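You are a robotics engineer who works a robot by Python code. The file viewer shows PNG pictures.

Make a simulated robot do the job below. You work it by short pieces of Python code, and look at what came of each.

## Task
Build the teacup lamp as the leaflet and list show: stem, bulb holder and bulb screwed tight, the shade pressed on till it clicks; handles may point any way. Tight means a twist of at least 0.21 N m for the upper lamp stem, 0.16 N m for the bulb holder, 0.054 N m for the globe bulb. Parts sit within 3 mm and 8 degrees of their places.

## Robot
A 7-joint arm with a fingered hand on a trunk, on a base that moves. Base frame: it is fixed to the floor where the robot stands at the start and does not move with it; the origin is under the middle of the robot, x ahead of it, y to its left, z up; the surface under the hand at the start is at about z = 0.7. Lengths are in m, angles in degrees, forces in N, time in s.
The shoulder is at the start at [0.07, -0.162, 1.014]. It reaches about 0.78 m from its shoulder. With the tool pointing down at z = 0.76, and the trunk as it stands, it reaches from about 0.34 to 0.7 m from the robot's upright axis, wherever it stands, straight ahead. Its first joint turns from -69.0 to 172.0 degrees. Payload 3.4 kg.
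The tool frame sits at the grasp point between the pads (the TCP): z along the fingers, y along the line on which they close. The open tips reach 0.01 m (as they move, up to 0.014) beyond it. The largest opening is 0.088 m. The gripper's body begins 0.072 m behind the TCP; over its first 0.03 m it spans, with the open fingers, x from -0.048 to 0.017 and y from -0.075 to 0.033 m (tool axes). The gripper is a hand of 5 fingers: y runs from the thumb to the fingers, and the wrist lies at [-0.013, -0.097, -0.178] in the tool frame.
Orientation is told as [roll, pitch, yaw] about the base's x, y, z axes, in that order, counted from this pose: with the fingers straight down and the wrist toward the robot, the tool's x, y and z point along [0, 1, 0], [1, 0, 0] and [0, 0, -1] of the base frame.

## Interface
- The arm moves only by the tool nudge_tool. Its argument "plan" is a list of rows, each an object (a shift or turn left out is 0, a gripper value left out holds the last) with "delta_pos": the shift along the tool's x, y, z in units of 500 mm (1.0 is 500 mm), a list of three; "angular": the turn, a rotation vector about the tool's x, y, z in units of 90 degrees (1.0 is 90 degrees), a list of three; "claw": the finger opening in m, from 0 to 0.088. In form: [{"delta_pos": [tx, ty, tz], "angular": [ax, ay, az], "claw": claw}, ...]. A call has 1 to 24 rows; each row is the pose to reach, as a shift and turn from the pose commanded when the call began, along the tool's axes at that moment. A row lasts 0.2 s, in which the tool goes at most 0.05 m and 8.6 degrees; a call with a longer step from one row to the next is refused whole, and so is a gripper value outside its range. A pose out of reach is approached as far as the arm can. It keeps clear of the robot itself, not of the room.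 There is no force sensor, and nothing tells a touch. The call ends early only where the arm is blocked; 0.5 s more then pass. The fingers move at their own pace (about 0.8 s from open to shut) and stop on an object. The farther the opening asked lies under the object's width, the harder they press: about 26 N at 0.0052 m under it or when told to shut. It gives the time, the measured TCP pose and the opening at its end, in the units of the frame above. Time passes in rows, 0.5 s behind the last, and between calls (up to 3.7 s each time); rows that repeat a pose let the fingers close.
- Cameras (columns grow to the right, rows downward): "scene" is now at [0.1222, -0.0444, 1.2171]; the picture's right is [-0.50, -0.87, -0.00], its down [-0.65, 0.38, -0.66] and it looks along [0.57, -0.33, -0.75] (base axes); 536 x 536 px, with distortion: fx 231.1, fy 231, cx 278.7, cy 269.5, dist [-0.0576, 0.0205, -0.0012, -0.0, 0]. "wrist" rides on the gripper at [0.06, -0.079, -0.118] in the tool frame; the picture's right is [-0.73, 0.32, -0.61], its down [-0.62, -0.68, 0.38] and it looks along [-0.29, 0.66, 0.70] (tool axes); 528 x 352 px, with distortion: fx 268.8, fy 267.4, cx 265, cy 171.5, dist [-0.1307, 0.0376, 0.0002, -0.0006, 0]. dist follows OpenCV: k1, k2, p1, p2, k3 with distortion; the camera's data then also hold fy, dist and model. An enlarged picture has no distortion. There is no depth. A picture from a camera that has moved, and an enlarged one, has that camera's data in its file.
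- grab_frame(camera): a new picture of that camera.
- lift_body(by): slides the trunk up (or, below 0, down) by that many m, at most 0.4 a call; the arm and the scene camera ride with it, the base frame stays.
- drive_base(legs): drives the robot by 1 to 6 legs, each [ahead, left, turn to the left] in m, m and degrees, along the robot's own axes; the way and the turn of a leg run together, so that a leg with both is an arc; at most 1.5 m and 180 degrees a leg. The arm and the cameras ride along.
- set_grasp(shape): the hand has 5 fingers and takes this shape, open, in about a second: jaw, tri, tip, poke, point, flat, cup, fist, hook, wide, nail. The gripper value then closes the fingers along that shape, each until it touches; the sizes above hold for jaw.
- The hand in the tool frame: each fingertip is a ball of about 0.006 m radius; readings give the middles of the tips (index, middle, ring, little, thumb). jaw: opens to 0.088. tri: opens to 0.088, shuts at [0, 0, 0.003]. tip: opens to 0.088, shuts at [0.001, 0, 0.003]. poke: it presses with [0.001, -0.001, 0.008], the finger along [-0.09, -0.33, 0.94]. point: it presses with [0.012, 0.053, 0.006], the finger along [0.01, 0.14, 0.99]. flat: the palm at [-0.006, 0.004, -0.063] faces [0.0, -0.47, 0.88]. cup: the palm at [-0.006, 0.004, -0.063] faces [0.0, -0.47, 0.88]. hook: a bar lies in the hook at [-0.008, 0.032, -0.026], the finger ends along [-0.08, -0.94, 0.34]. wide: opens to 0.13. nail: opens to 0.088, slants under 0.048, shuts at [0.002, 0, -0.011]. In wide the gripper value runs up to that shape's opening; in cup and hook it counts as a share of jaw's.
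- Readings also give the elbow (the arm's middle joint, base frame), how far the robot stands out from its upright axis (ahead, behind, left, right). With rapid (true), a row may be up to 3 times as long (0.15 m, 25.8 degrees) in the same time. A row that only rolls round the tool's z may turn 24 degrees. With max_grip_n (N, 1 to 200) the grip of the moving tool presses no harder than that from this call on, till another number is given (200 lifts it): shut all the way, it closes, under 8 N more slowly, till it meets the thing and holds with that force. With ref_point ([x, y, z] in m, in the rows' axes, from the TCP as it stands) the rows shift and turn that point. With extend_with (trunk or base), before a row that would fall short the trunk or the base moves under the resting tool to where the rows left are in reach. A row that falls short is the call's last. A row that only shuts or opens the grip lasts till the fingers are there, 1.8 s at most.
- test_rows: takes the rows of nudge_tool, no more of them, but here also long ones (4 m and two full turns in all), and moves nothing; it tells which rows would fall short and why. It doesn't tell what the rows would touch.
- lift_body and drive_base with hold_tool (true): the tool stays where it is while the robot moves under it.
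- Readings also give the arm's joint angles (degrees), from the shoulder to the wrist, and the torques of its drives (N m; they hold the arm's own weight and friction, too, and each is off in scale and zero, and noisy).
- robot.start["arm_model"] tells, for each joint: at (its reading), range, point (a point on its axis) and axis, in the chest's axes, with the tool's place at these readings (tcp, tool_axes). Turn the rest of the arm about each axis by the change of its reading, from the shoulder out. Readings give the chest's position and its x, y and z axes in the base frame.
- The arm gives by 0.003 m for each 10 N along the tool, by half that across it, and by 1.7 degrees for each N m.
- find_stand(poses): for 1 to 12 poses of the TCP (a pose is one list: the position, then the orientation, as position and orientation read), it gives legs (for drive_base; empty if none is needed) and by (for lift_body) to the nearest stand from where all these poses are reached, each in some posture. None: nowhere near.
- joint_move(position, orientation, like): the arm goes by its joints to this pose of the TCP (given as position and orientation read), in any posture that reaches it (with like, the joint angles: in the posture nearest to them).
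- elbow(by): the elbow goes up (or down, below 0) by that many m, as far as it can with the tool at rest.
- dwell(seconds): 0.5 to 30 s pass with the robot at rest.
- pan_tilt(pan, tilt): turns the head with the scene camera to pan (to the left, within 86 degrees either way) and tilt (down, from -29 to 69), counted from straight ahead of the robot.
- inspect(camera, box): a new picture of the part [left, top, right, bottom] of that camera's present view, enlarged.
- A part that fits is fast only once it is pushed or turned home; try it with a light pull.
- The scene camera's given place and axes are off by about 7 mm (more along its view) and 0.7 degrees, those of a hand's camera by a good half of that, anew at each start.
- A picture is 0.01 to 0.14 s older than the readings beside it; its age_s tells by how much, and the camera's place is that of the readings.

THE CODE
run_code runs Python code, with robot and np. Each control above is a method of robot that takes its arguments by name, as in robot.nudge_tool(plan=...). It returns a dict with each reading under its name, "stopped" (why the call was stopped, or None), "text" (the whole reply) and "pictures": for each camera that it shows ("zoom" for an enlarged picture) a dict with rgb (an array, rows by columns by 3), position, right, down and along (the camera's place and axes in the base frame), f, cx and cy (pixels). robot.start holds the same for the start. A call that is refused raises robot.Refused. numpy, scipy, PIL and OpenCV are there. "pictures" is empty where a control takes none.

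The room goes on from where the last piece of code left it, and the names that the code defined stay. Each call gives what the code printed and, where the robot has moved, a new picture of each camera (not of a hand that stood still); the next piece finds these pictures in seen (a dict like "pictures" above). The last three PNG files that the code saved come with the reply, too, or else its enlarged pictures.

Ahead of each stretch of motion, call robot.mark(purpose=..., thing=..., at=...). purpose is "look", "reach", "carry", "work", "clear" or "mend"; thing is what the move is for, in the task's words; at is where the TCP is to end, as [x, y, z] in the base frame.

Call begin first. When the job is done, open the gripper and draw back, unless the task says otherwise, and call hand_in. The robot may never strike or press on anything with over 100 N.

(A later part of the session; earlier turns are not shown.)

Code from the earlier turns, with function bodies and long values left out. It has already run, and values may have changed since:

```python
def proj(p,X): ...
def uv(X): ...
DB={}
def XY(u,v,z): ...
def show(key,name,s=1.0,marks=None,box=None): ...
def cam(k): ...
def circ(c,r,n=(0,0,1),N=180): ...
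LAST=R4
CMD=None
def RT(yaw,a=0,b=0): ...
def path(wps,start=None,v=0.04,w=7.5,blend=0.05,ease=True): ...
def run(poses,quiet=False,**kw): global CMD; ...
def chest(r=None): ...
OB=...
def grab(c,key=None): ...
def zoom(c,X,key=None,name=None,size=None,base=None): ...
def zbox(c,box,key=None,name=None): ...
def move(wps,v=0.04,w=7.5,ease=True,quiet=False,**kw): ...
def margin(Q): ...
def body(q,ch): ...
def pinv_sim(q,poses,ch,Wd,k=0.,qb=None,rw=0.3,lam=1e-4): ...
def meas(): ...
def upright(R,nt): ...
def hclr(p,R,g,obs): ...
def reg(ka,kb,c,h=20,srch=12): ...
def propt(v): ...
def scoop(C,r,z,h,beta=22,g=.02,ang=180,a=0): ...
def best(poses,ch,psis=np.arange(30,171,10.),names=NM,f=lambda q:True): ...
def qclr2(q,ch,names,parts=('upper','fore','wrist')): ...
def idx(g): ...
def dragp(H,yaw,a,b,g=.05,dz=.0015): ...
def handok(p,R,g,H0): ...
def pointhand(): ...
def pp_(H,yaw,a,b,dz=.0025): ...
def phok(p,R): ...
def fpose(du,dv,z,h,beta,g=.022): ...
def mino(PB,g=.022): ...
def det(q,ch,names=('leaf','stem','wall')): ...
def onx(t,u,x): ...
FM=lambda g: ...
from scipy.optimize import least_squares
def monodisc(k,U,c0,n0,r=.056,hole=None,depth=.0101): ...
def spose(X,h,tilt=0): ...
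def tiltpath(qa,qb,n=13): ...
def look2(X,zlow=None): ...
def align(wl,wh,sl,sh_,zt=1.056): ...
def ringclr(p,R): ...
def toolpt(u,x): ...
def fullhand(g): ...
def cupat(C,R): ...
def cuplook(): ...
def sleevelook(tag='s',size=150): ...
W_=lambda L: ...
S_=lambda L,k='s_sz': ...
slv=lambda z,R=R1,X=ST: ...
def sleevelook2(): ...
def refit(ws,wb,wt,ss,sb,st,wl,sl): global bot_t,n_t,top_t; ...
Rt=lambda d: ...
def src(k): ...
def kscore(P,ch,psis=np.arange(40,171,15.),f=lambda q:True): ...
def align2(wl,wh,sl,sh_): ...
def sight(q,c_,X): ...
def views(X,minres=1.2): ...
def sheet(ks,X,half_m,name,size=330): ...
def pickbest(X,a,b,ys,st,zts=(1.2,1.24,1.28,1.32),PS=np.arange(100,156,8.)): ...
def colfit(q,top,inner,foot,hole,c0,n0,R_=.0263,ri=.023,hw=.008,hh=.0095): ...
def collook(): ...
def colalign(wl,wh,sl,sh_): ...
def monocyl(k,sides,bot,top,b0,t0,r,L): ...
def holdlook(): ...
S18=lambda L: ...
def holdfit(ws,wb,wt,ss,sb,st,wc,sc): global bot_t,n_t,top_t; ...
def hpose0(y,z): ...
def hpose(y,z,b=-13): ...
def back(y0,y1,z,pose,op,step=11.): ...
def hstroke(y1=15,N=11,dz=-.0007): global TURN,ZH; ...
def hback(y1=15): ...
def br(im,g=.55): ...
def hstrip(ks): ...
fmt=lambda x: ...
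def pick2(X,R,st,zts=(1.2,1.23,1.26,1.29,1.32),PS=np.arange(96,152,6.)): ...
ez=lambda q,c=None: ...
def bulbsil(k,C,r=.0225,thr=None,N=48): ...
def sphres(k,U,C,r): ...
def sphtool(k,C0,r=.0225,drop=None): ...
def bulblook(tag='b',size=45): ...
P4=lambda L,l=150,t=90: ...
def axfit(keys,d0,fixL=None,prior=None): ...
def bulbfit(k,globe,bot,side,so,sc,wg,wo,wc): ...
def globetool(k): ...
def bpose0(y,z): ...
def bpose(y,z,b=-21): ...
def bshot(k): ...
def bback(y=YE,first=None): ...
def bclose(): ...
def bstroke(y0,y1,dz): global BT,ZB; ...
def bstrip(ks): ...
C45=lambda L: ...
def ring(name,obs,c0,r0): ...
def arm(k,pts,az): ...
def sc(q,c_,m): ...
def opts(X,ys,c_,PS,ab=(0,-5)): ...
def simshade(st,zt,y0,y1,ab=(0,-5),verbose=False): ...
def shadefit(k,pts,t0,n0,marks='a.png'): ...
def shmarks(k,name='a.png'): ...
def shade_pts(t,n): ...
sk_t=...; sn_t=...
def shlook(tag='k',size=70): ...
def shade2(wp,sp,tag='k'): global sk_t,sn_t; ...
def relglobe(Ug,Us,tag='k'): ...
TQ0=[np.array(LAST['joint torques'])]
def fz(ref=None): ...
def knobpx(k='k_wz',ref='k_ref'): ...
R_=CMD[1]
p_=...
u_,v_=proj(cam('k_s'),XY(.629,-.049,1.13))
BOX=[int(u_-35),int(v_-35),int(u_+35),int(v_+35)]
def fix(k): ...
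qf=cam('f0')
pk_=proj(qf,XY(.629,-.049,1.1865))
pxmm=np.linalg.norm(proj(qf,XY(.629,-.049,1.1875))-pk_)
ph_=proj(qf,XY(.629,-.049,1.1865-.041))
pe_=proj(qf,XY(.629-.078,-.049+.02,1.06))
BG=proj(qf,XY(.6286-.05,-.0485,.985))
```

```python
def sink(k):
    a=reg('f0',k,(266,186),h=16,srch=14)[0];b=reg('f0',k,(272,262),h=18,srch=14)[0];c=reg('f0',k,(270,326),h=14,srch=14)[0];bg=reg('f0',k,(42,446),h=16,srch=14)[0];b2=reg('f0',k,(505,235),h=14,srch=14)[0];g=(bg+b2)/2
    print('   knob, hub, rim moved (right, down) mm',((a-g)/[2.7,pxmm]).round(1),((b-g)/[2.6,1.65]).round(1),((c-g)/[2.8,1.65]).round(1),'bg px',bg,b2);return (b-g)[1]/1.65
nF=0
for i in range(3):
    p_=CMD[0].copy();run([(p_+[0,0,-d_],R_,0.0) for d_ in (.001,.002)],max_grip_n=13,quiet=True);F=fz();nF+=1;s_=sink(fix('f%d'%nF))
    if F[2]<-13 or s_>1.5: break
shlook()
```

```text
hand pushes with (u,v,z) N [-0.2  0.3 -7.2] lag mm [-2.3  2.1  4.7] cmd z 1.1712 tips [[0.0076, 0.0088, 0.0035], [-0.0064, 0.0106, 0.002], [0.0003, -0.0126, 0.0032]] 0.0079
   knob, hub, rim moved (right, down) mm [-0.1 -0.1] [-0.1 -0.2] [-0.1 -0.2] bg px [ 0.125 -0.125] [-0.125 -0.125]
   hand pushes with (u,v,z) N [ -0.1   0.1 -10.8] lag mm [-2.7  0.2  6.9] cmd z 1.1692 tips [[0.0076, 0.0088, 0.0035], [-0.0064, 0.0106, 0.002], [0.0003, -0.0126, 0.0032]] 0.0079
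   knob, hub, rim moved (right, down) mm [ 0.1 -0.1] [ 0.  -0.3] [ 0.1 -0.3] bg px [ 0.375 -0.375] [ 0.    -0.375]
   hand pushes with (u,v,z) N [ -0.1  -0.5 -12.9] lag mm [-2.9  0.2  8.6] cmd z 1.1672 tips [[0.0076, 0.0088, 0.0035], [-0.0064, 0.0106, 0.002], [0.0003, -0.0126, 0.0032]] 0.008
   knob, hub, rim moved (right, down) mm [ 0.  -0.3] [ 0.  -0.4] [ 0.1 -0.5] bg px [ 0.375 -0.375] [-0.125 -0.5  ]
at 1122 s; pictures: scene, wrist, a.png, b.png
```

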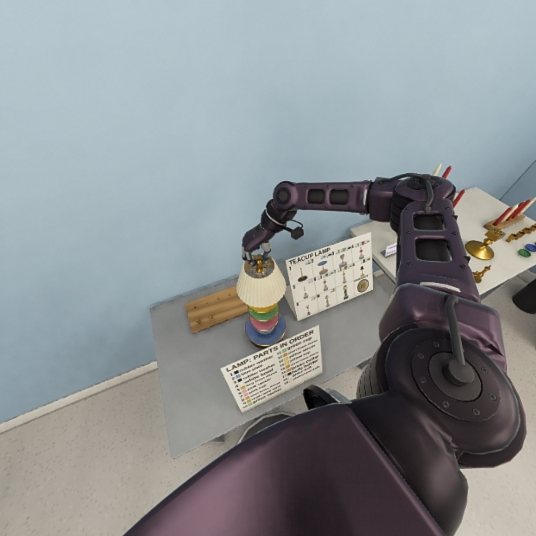

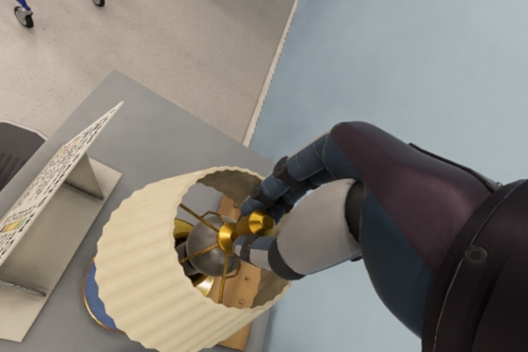

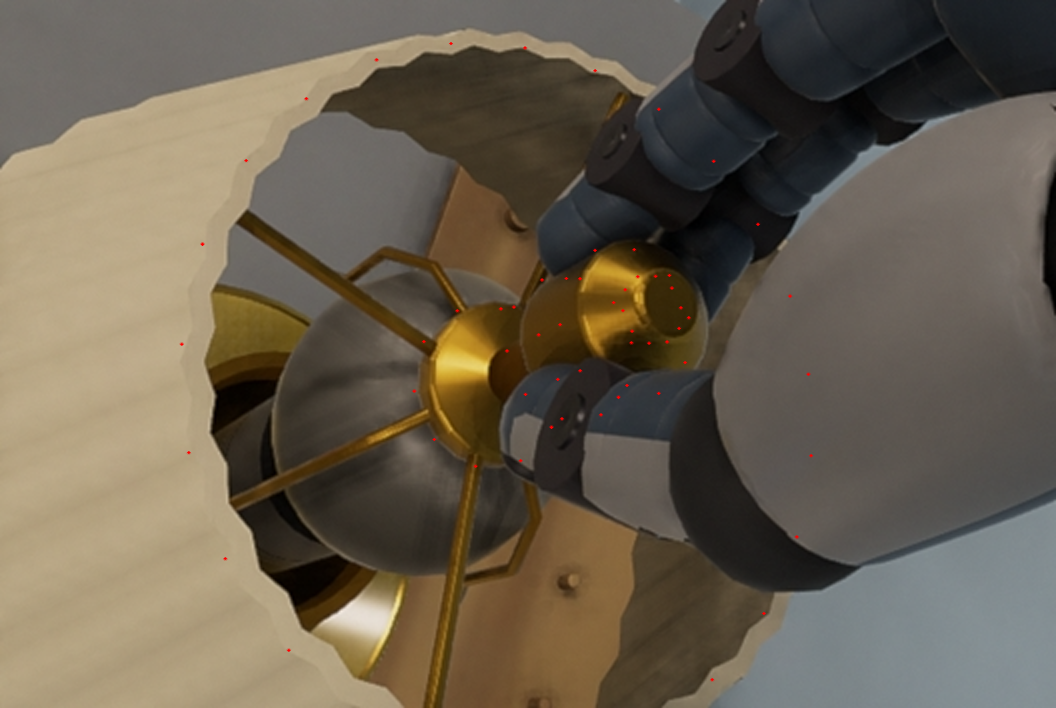

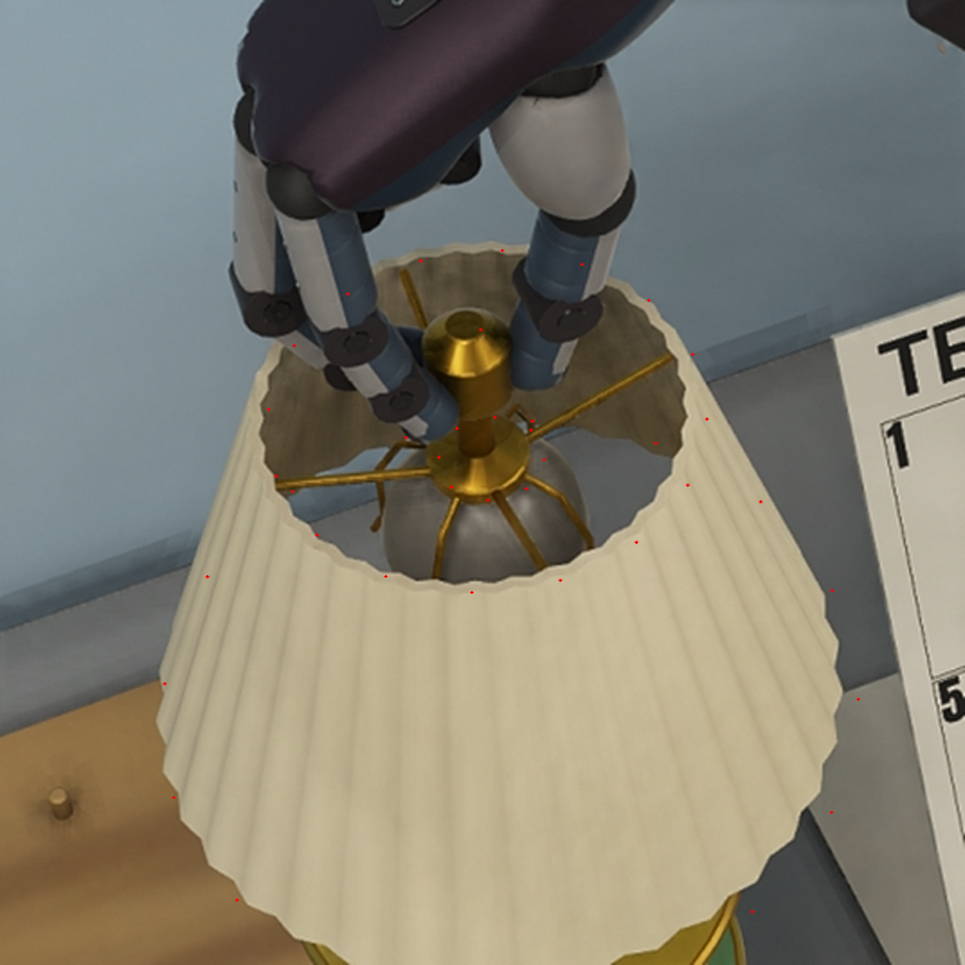

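```python
WP=dict(c=[(671,303)],cone=[(581,305),(594,263),(636,240),(682,260),(708,318),(698,360),(594,350)],kb=[(521,336),(533,297),(530,372)],hub=[(431,378),(445,330),(492,302),(446,430),(496,461)],
  rim=[(200,360),(207,275),(240,192),(282,125),(338,78),(408,46),(472,37),(555,51),(635,85),(206,445),(237,540),(285,622),(349,684),(781,600),(722,676)])
SP=dict(c=[(464,324)],cone=[(423,346),(434,368),(467,376),(498,365),(511,340)],hub=[(427,463),(443,489),(481,497),(516,486),(529,457)],
  rim=[(256,420),(276,352),(405,256),(470,247),(615,280),(668,330),(690,405),(672,485),(618,547),(545,578),(468,587),(385,577),(312,545),(268,487)])
t,n=shade2(WP,SP)
Ug=W_([(273,420),(281,372),(305,328),(340,293),(385,272),(425,268),(465,272),(490,285),(280,470),(305,522),(345,558),(400,575),(440,574),(490,555),(520,533)]);Us=S18([(384,530),(386,500),(395,470),(388,558),(592,525),(585,495),(570,470),(548,448),(530,438)])
G,t,n,h=relglobe(Ug,Us)
def hz(k,U):
    g=least_squares(lambda x:sphres(k,U,t+n*x[0]+np.r_[0,0,0],x[1]),[-.067,.0225],x_scale=.001);return (g.x*1000).round(1),np.abs(g.fun).max().round(1)
q=cam('k_wz');show('k_wz','a.png',3,box=[100,90,380,320],marks=Ug)
show('k_sz','b.png',5,box=[180,160,360,340],marks=Us)
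```

```text
knob top [ 0.6285 -0.0492  1.1877] tool mm [ -0.5  -0.9 -11.9] tilt deg [0.5 0.2] head shift [-2.6  1.3  1.5] rms 0.33
globe [ 0.6282 -0.0492  1.1205] below knob top 67.2 off axis mm [ 0.3  0.2 -0. ] rms 0.40
at 1122 s; pictures: a.png, b.png
```

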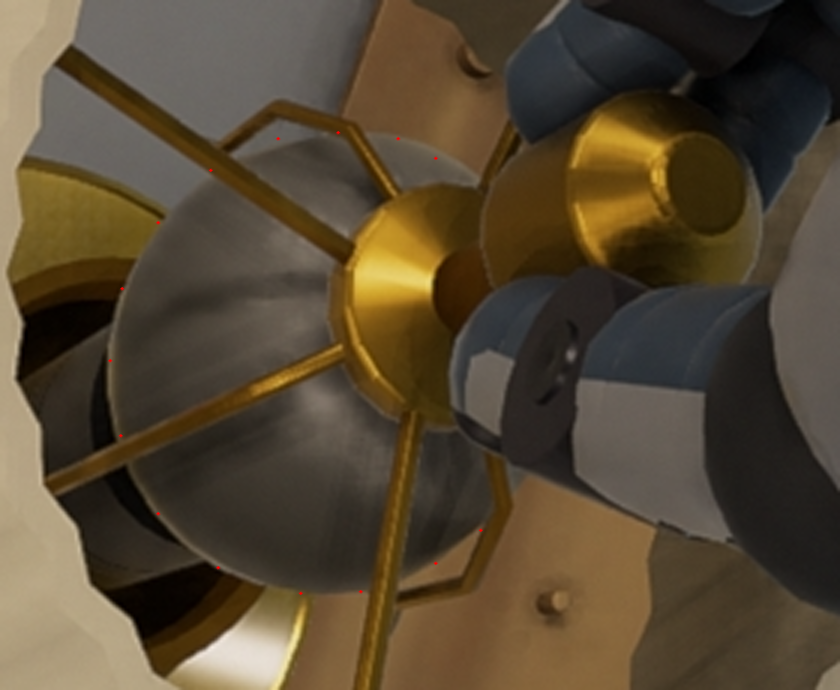

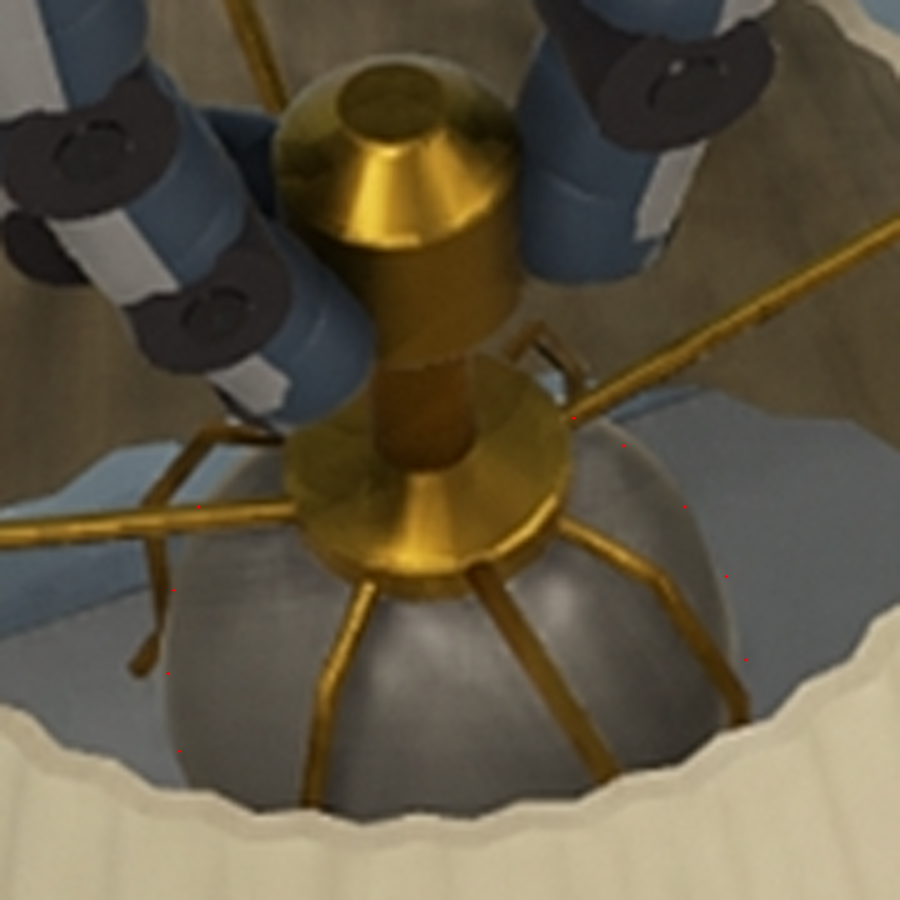

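```python
p_=CMD[0].copy();run([(p_+[0,0,d_],R_,0.0) for d_ in (.003,.007,.0105)],quiet=True);F=fz();nF+=1;s_=sink(fix('f%d'%nF))
for i in range(3):
    if F[2]>3 or s_<-1.6: break
    p_=CMD[0].copy();run([(p_+[0,0,d_],R_,0.0) for d_ in (.0008,.0015)],quiet=True);F=fz();nF+=1;s_=sink(fix('f%d'%nF))
shlook()
```

```text
hand pushes with (u,v,z) N [ 0.7 -0.4  5.1] lag mm [-1.   0.3 -0.4] cmd z 1.1777 tips [[0.0086, 0.0089, 0.0039], [-0.0081, 0.0088, 0.0027], [0.0003, -0.0126, 0.0032]] 0.0072
   knob, hub, rim moved (right, down) mm [0.3 0.2] [0.2 0.4] [0.3 0.4] bg px [0.125 0.   ] [0.875 0.125]
at 1123 s; pictures: scene, wrist, a.png, b.png
```

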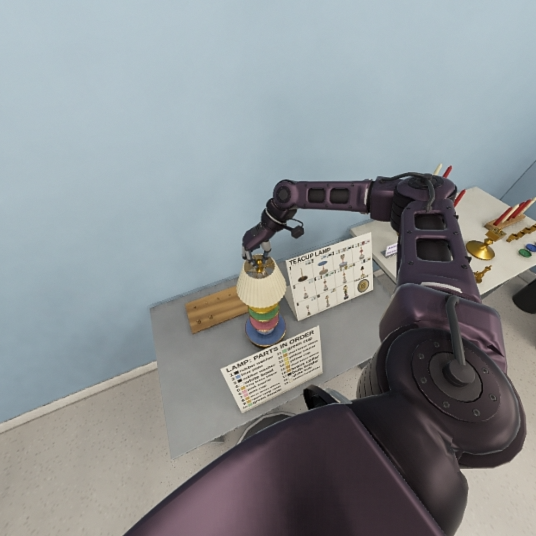

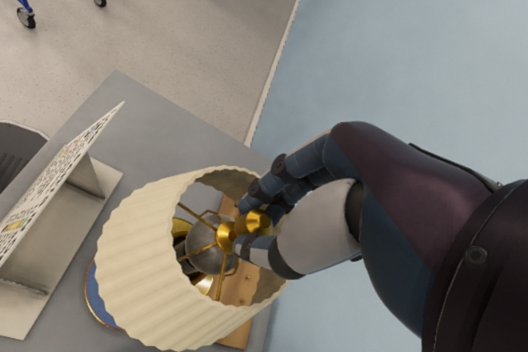

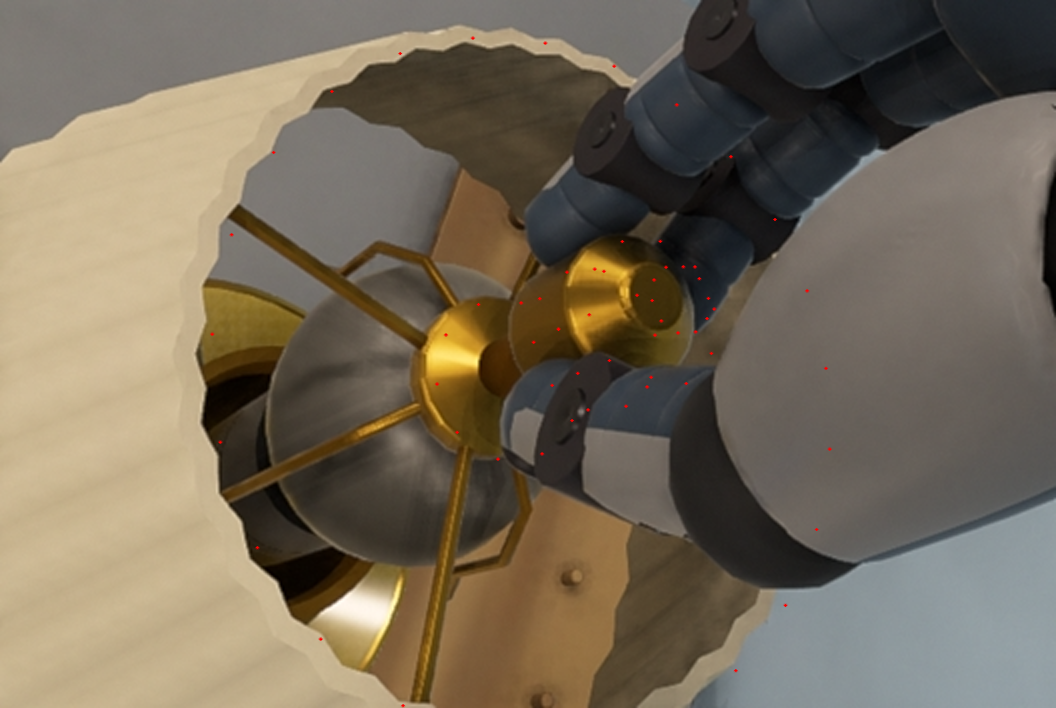

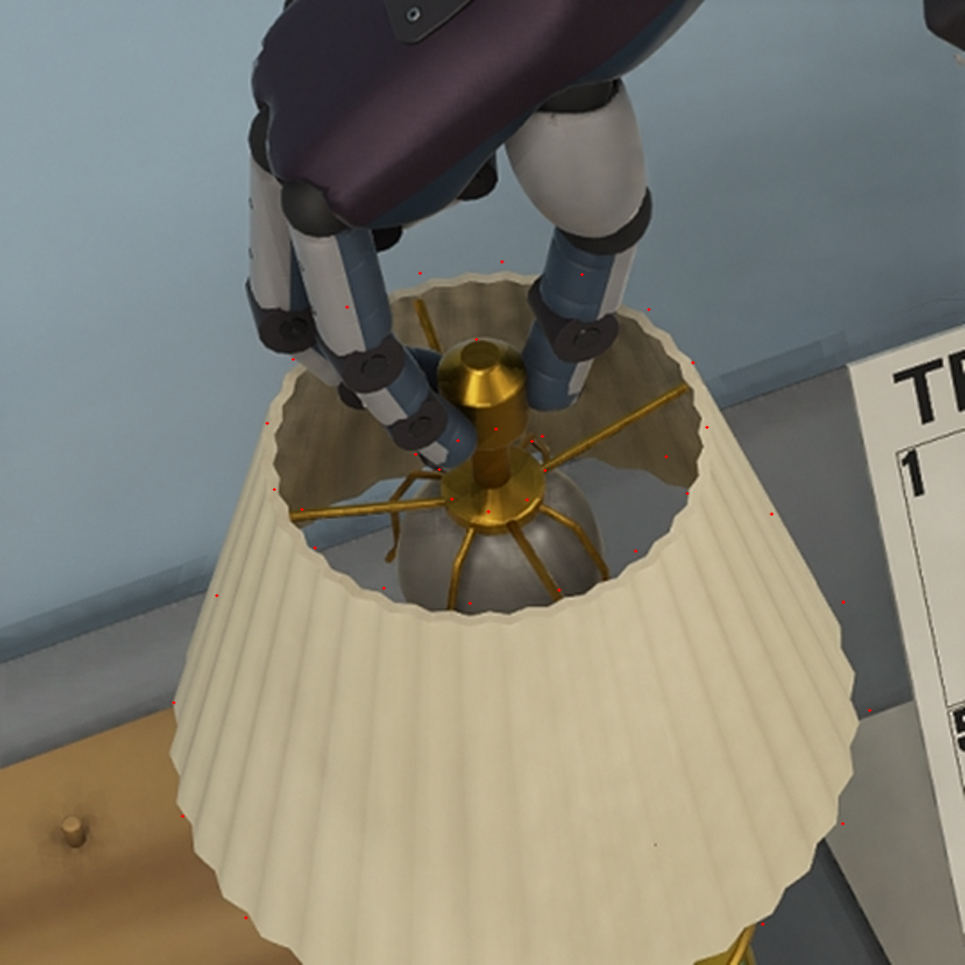

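```python
p_=CMD[0].copy();run([(p_+[0,0,d_],R_,0.0) for d_ in (.0008,.0016)],quiet=True);F=fz();nF+=1;s_=sink(fix('f%d'%nF));print(LAST['joint torques'],np.mean(TQ0,0).round(2))
DB['k_ref2']=DB['k_wz'];zbox('wrist',[150,160,330,300],'k_wz');print(knobpx('k_wz','k_ref2'),'globe edge',reg('k_ref2','k_wz',(140,210),h=18,srch=12),'saucer',reg('k_ref2','k_wz',(190,305),h=14,srch=12))
```

```text
hand pushes with (u,v,z) N [-1.  -1.7  1.7] lag mm [-3.4  0.5  0.2] cmd z 1.1793 tips [[0.007, 0.0103, 0.0042], [-0.0081, 0.0088, 0.0027], [0.001, -0.0133, 0.004]] 0.0086
   knob, hub, rim moved (right, down) mm [-0.6 -3.9] [-0.  -4.1] [ 2.1 -4. ] bg px [0.125 0.   ] [0.625 0.125]
[10.4, 1.5, 4.95, 0.34, 0.39, 0.09, 0.06] [9.89 0.16 5.05 0.16 0.42 0.28 0.01]
((array([3.625, 0.   ]), 0.98), (array([1.75, 2.5 ]), 0.99)) globe edge (array([-3.125,  3.625]), 0.86) saucer (array([-3.25,  3.  ]), 0.99)
at 1124 s; pictures: scene, wrist, 2237_zoom.png, 2238_zoom.png
```

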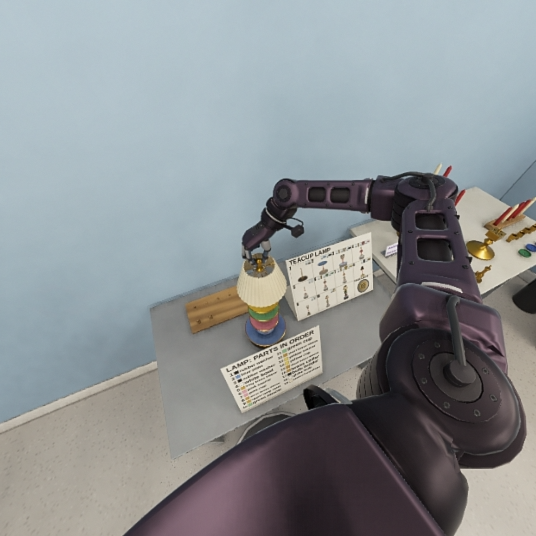

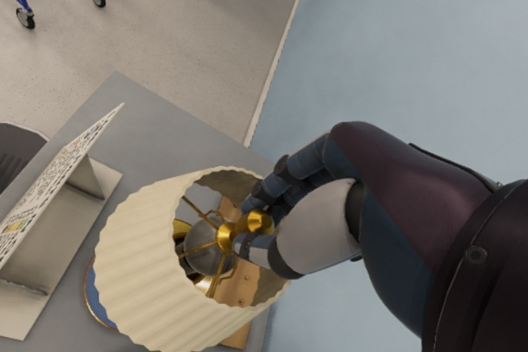

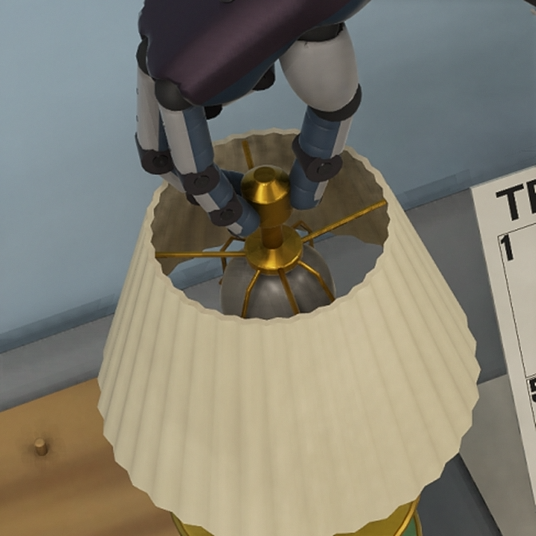

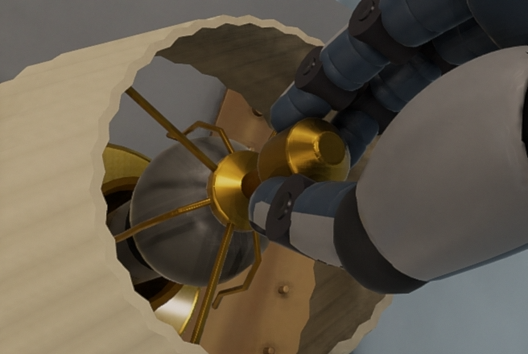

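```python
robot.mark(purpose='work',thing='shade',at=[float(x) for x in np.r_[CMD[0][:2],1.170]])
p_=CMD[0].copy();move([(p_+[0,0,.012],R_,0.0,.006),(p_+[0,0,.036],R_,0.0,.01)],max_grip_n=10,quiet=True);fz();shlook()
```

```text
hand pushes with (u,v,z) N [-0.4 -0.2  0.5] lag mm [0.2 0.3 0.3] cmd z 1.2153 tips [[0.0084, 0.0092, 0.0035], [-0.0078, 0.0111, 0.0026], [-0.0007, -0.0121, 0.0028]] 0.0062
at 1125 s; pictures: scene, wrist, a.png, b.png
```

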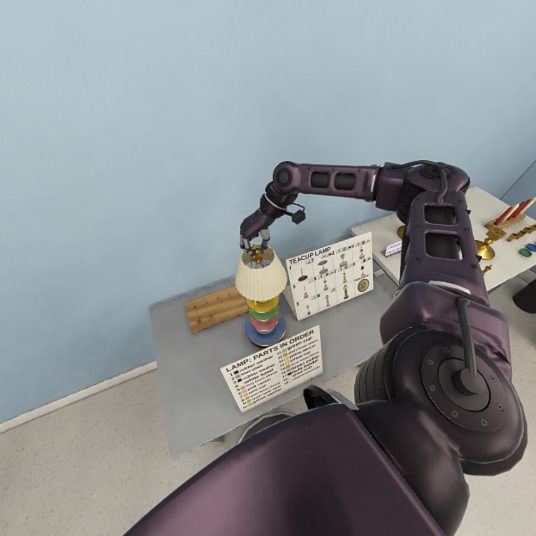

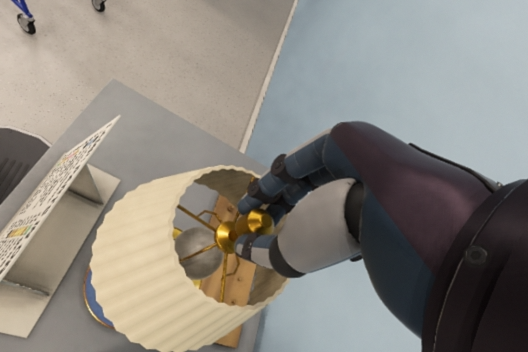

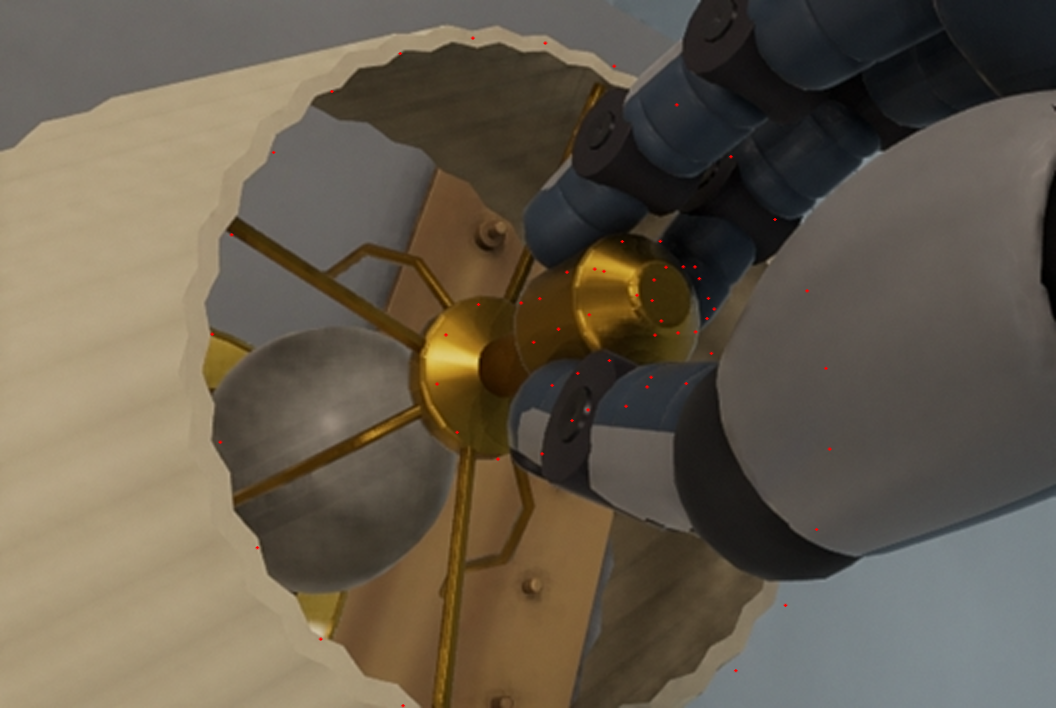

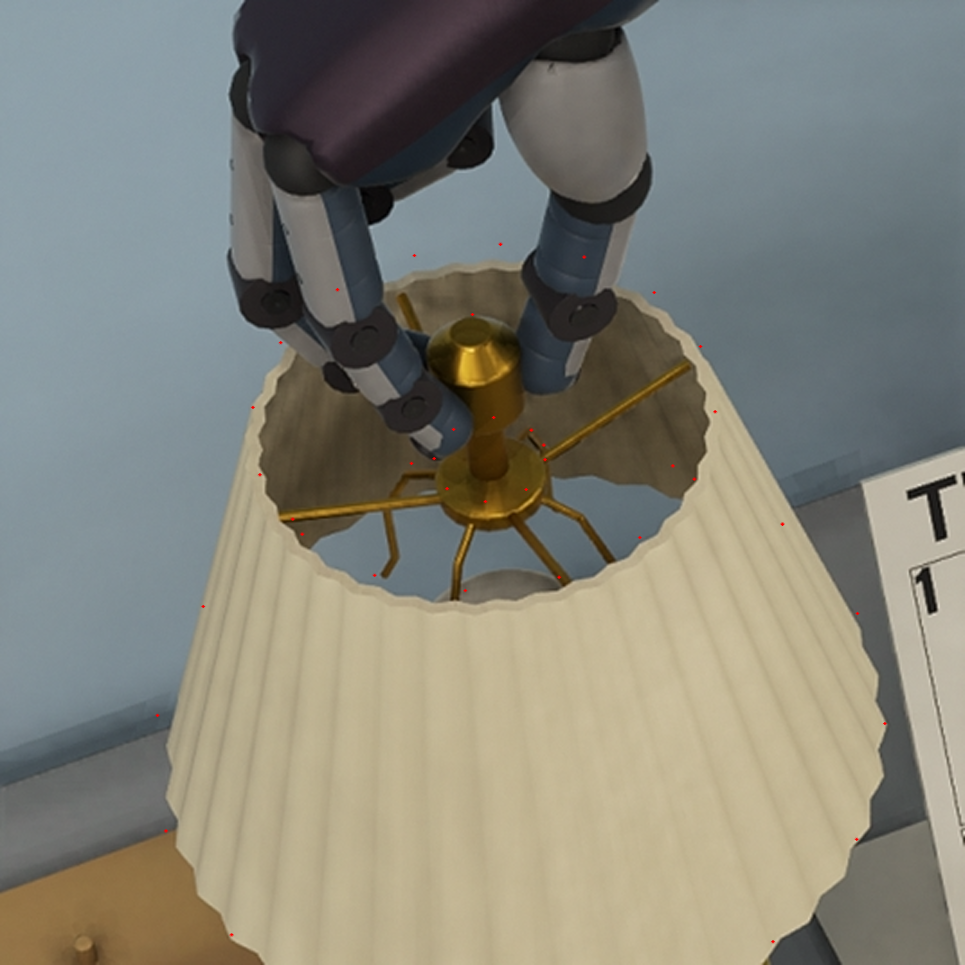

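```python
WP=dict(c=[(664,293)],cone=[(574,298),(587,257),(629,233),(675,253),(700,310),(690,352),(588,343)],kb=[(514,330),(526,291),(523,367)],hub=[(422,374),(436,325),(483,296),(437,424),(487,455)],
  rim=[(195,345),(202,265),(232,185),(272,120),(328,73),(398,42),(462,34),(545,48),(622,77),(202,432),(226,525),(272,607),(335,672),(768,595),(712,672)])
SP=dict(c=[(470,332)],cone=[(427,355),(440,377),(474,385),(505,374),(520,347)],hub=[(437,483),(454,510),(493,519),(531,507),(547,477)],
  rim=[(256,436),(277,368),(410,274),(480,266),(630,295),(688,343),(714,418),(696,500),(640,565),(560,598),(478,609),(390,599),(315,565),(270,506)])
t,n=shade2(WP,SP)
Ug=W_([(213,425),(222,388),(250,352),(290,331),(335,326),(385,336),(410,350),(445,515),(420,552),(380,581),(330,594),(285,587)]);Us=S18([(438,600),(460,583),(485,573),(512,570),(540,573),(556,578)])
G,t,n,h=relglobe(Ug,Us)
```

```text
knob top [ 0.6293 -0.0488  1.2277] tool mm [  1.9  -1.1 -12. ] tilt deg [1.4 1.1] head shift [-1.7  1.6 -0.5] rms 0.38
globe [ 0.6295 -0.0492  1.1205] below knob top 107.2 off axis mm [ 2.9  1.7 -0.1] rms 0.58
at 1125 s; pictures: none, as the robot has not moved
```

```python
pm,Rm=meas();R_=upright(CMD[1],sn_t);p_=CMD[0]+CMD[1]@sk_t-R_@sk_t+XY(.0004,-.0003,0);print(uv(p_-CMD[0])*1000)
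move([(p_+[0,0,-.012],R_,0.0,.007),(p_+[0,0,-.035],R_,0.0,.006)],quiet=True);F=fz();nF+=1;sink(fix('f%d'%nF));zbox('wrist',[150,160,330,300],'q0_wz');print(knobpx('q0_wz'))
assert F[2]>-4
p_=CMD[0].copy();dz_=p_[2]-1.1672
run([(p_+[0,0,-d_],R_,0.0) for d_ in np.linspace(0,dz_,7)[1:]],max_grip_n=13,quiet=True);F=fz();nF+=1;sink(fix('f%d'%nF));shlook();print(knobpx());DB['q1_wz']=DB['k_wz']
```

```text
[ 0.7341 -0.1298  0.0443]
   hand pushes with (u,v,z) N [-0.4 -1.3  1.3] lag mm [-1.9 -0.2  1.6] cmd z 1.1804 tips [[0.0079, 0.0087, 0.0042], [-0.0079, 0.0094, 0.0032], [-0.0005, -0.0133, 0.0034]] 0.007
   knob, hub, rim moved (right, down) mm [-0.8 -5.8] [-0.6 -6.4] [-1.1 -6.4] bg px [-0.625 -2.875] [ 0.75  -3.875]
((array([ 1.875, -0.125]), 0.97), (array([-2.125,  1.75 ]), 1.0))
   hand pushes with (u,v,z) N [  0.9   1.3 -12.8] lag mm [-3.8  0.3  7.6] cmd z 1.1672 tips [[0.0072, 0.0096, 0.0039], [-0.008, 0.0103, 0.002], [-0.0005, -0.0133, 0.0034]] 0.0077
   knob, hub, rim moved (right, down) mm [-0.7 -1.9] [-0.7 -1.8] [-2.2 -1.9] bg px [-1. -3.] [-0.875 -4.375]
((array([7.   , 0.875]), 0.97), (array([1.375, 2.875]), 1.0))
at 1129 s; pictures: scene, wrist, a.png, b.png
```

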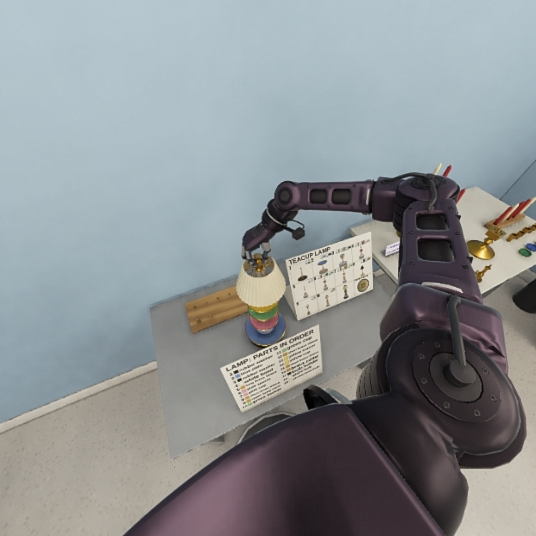

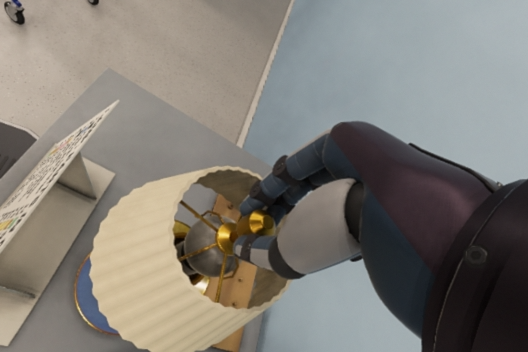

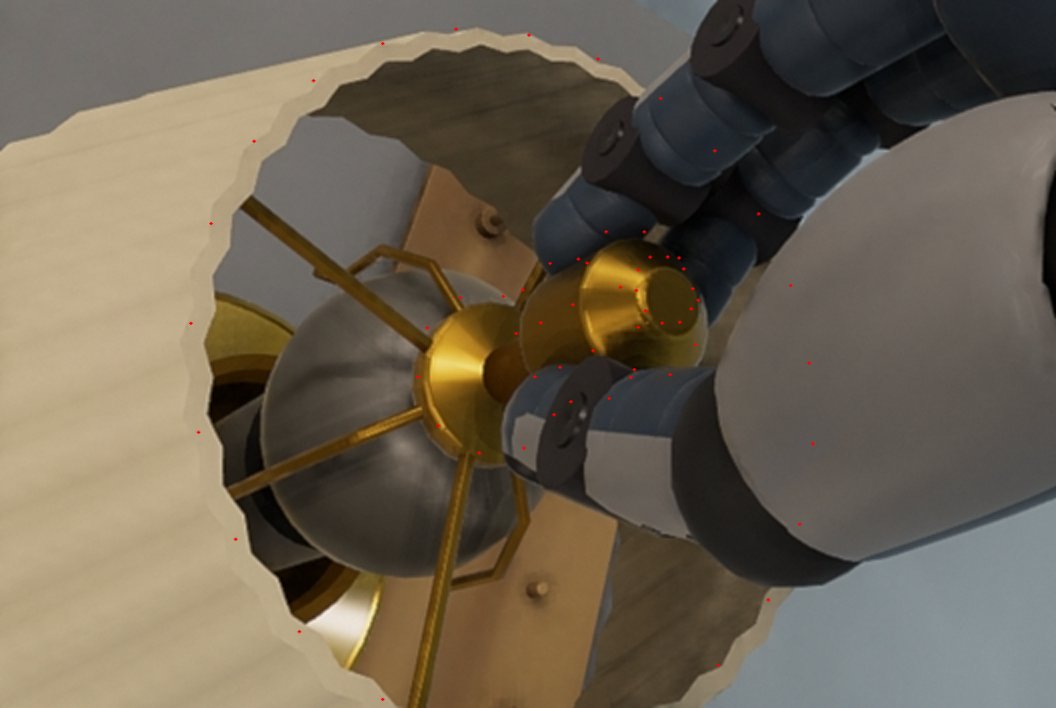

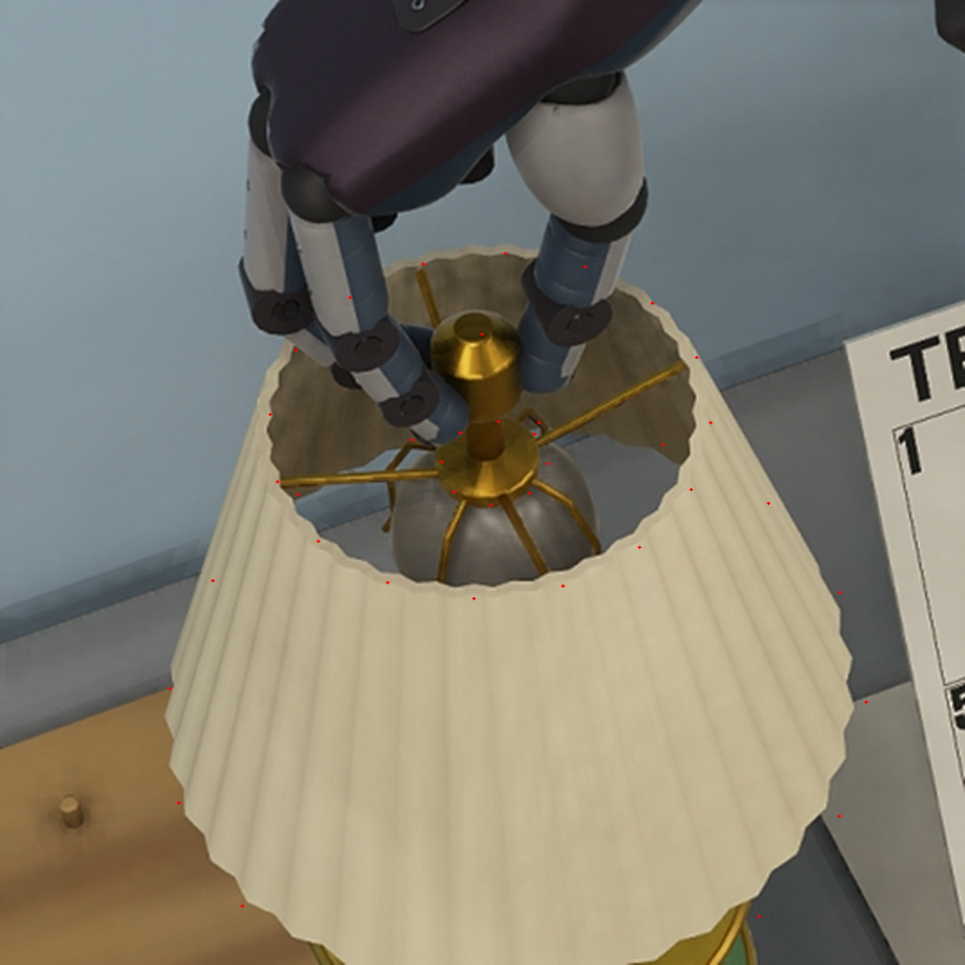

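```python
fix('f0')
def pullto(z,steps):
    global nF
    p_=CMD[0].copy();run([(p_+[0,0,(z-p_[2])*s],R_,0.0) for s in steps],quiet=True);F=fz();nF+=1;s_=sink(fix('f%d'%nF));k='q%d_wz'%nF;zbox('wrist',[150,160,330,300],k)
    kp=knobpx(k,'q0_wz');print('   knob, hub in fingers against free px',kp[0][0],kp[1][0],'globe vs pressed',reg('q1_wz',k,(136,215),h=18,srch=12)[0],'hub vs pressed',reg('q1_wz',k,(232,190),h=16,srch=12)[0]);return F,s_
F,s_=pullto(1.1748,(.3,.7,1))
if F[2]<3: F,s_=pullto(1.1761,(.5,1))
```

```text
hand pushes with (u,v,z) N [-1.  -0.  -0.2] lag mm [-3.4  1.4  1. ] cmd z 1.1748 tips [[0.0072, 0.0096, 0.0039], [-0.008, 0.0103, 0.002], [-0.0005, -0.0133, 0.0034]] 0.0074
   knob, hub, rim moved (right, down) mm [0.5 1.9] [0.4 1.9] [0.5 2.2] bg px [0.5  2.25] [0.875 3.5  ]
   knob, hub in fingers against free px [3.375 1.25 ] [3.125 1.   ] globe vs pressed [0.5   0.125] hub vs pressed [-0.5  0. ]
   hand pushes with (u,v,z) N [-0.1 -0.4  1. ] lag mm [-3.2  1.   0. ] cmd z 1.1761 tips [[0.0072, 0.0096, 0.0039], [-0.0083, 0.0097, 0.0035], [-0.0005, -0.0133, 0.0034]] 0.0073
   knob, hub, rim moved (right, down) mm [0.9 1.7] [0.7 1.7] [0.8 2. ] bg px [1.    2.125] [1.5   3.375]
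   knob, hub in fingers against free px [2.75 1.  ] [2.75  0.375] globe vs pressed [ 0.5   -0.625] hub vs pressed [-0.875 -0.625]
at 1130 s; pictures: scene, wrist, 2261_zoom.png, 2263_zoom.png, 2264_zoom.png
```

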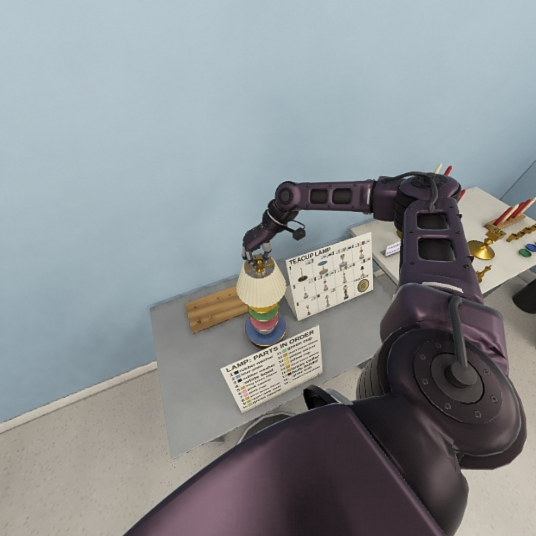

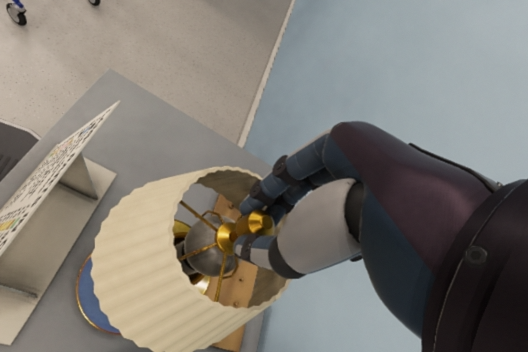

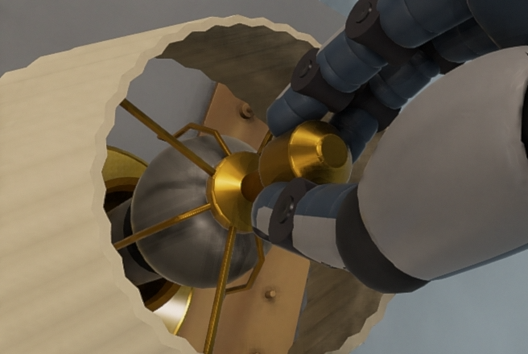

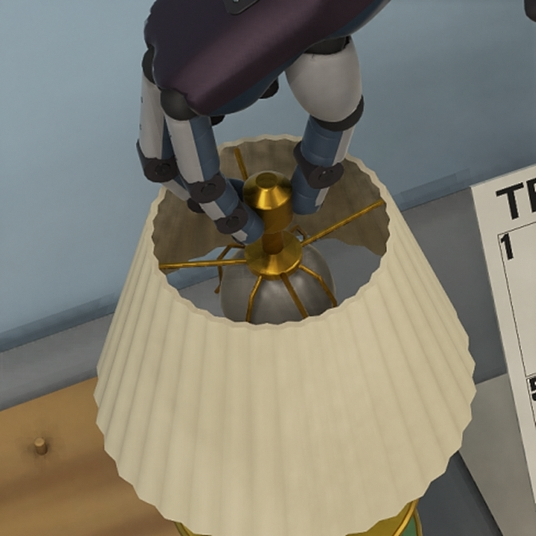

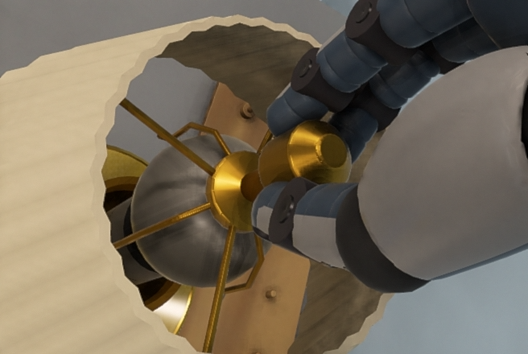

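```python
DB['f0']=DB['f%d'%nF];DB['q1_wz']=DB['q%d_wz'%nF]
F,s_=pullto(1.1773,(.5,1));print(LAST['joint torques'],LAST['chest position'])
```

```text
hand pushes with (u,v,z) N [ 1.1 -0.4  5. ] lag mm [-2.2  0.3 -1. ] cmd z 1.1773 tips [[0.0072, 0.0096, 0.0039], [-0.0083, 0.0097, 0.0035], [-0.0005, -0.0133, 0.0034]] 0.007
   knob, hub, rim moved (right, down) mm [-0.1 -0.1] [-0.  -0.1] [-0.1 -0.2] bg px [-0.125  0.   ] [0.125 0.   ]
   knob, hub in fingers against free px [1.625 0.625] [ 2.    -0.125] globe vs pressed [-0.5   -0.625] hub vs pressed [-0.75 -0.5 ]
[12.05, 0.46, 6.89, -0.26, 0.7, 0.64, 0.0] [0.1463, 0.0505, 1.4531]
at 1131 s; pictures: scene, wrist, 2267_zoom.png, 2268_zoom.png
```

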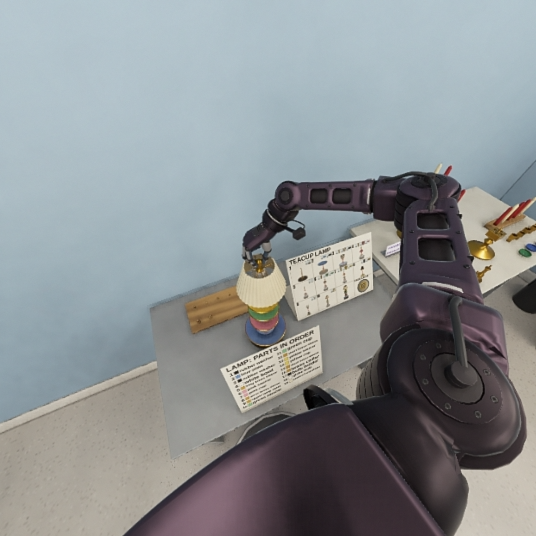

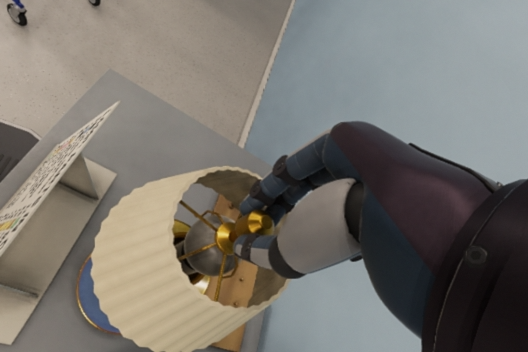

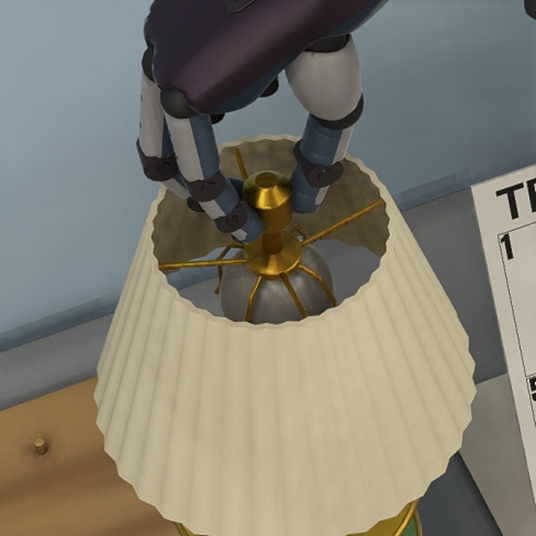

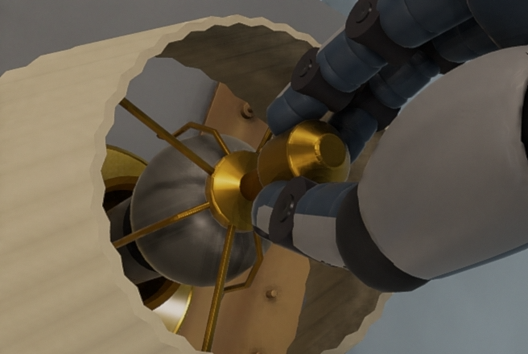

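```python
HELD=None;OB['shade']=shade_pts(XY(.629,-.049,1.186),np.array([0,0,1.]));OB['knob']=np.vstack([circ(XY(.629,-.049,z),.009,N=10) for z in (1.167,1.174,1.181,1.186)])
ch=chest();q0=np.array(LAST['joint angles']);pn=np.r_[CMD[0][:2],1.1748]
pe=XY(.50,-.20,1.24);Re=RT(70,0,-8)
w=[(pn+[0,0,.02],R_,.042,.012),(pn+[0,0,.06],R_,.05,.025),(pe,Re,.06,.035)]
P_=path(w,start=(pn,R_));Q=pinv_sim(q0,P_,ch,None);print(margin(Q),Q[-1].round(),min(body(q,ch) for q in Q),[round(min(hclr(p,R,.042,{'s':OB['shade'],'k':OB['knob']})[k] for k in 'sk'),3) for p,R,_ in P_],min(qclr2(q,ch,('shade','list','leaf','wall')) for q in Q),sight(Q[-1],ch,XY(.629,-.049,1.1)))
assert margin(Q)>5 and min(body(q,ch) for q in Q)>.08
robot.mark(purpose='clear',thing='shade',at=[float(x) for x in pe])
run([((CMD[0]+pn)/2,R_,0.0),(pn,R_,0.0)],quiet=True);fz();nF+=1;sink(fix('f%d'%nF))
run([(pn,R_,.042)],max_grip_n=200,quiet=True);nF+=1;sink(fix('f%d'%nF));shlook('z');print(LAST['grip_width']);assert LAST['grip_width']>.035
move(w);nF+=1;sink(fix('f%d'%nF))
grab('scene','e_s');zoom('scene',XY(.629,-.049,1.0),'e_sz',base=DB['e_s'],size=125);grab('wrist','e_w')
show('e_sz','b.png',1.9);show('e_w','c.png',2)
```

```text
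13.859736305474527 [  98.  100. -102.  117.  109.  -67.  -49.] 0.2806043827328159 [0.012, 0.012, 0.017, 0.031, 0.039, 0.046, 0.067, 0.087, 0.109, 0.128, 0.135] 0.09229828707440932 (np.float64(0.109), 'upper')
   hand pushes with (u,v,z) N [2.3 0.9 0.5] lag mm [-2.2  0.6  1.5] cmd z 1.1748 tips [[0.0072, 0.0096, 0.0039], [-0.0083, 0.0097, 0.0035], [-0.0005, -0.0133, 0.0034]] 0.0069
   knob, hub, rim moved (right, down) mm [-0.4 -0.4] [-0.3 -0.3] [-0.3 -0.6] bg px [-0.25   0.125] [-0.5  0. ]
   knob, hub, rim moved (right, down) mm [-0.  0.] [-1.1 -0.5] [-0. -0.] bg px [0. 0.] [0.125 0.125]
0.0426
t 1136.2 stop None pos [ 0.4043 -0.3513  1.2388] uv [ 0.4977 -0.1979  1.2388] ori [-0.2, 7.9, 50.7] grip 0.0607 tri
  q [96.0, 100.5, -99.2, 117.6, 108.6, -67.0, -48.2] tq [2.37, -1.72, 4.53, 0.08, 0.36, 0.27, -0.02] elbow uv [ 0.2374 -0.3583  1.442 ] base [0.1427, 0.0583, -9.8] chest z 1.4507
  meas-cmd mm [-1.5  2.7 -1.2] deg [-0.05 -0.22  0.03]
   knob, hub, rim moved (right, down) mm [-0.6 -1.9] [-1.8 -2.3] [-0.7 -1.9] bg px [-1.5 -3. ] [-1.125 -4.5  ]
at 1136 s; pictures: scene, wrist, a.png, b.png, c.png
```

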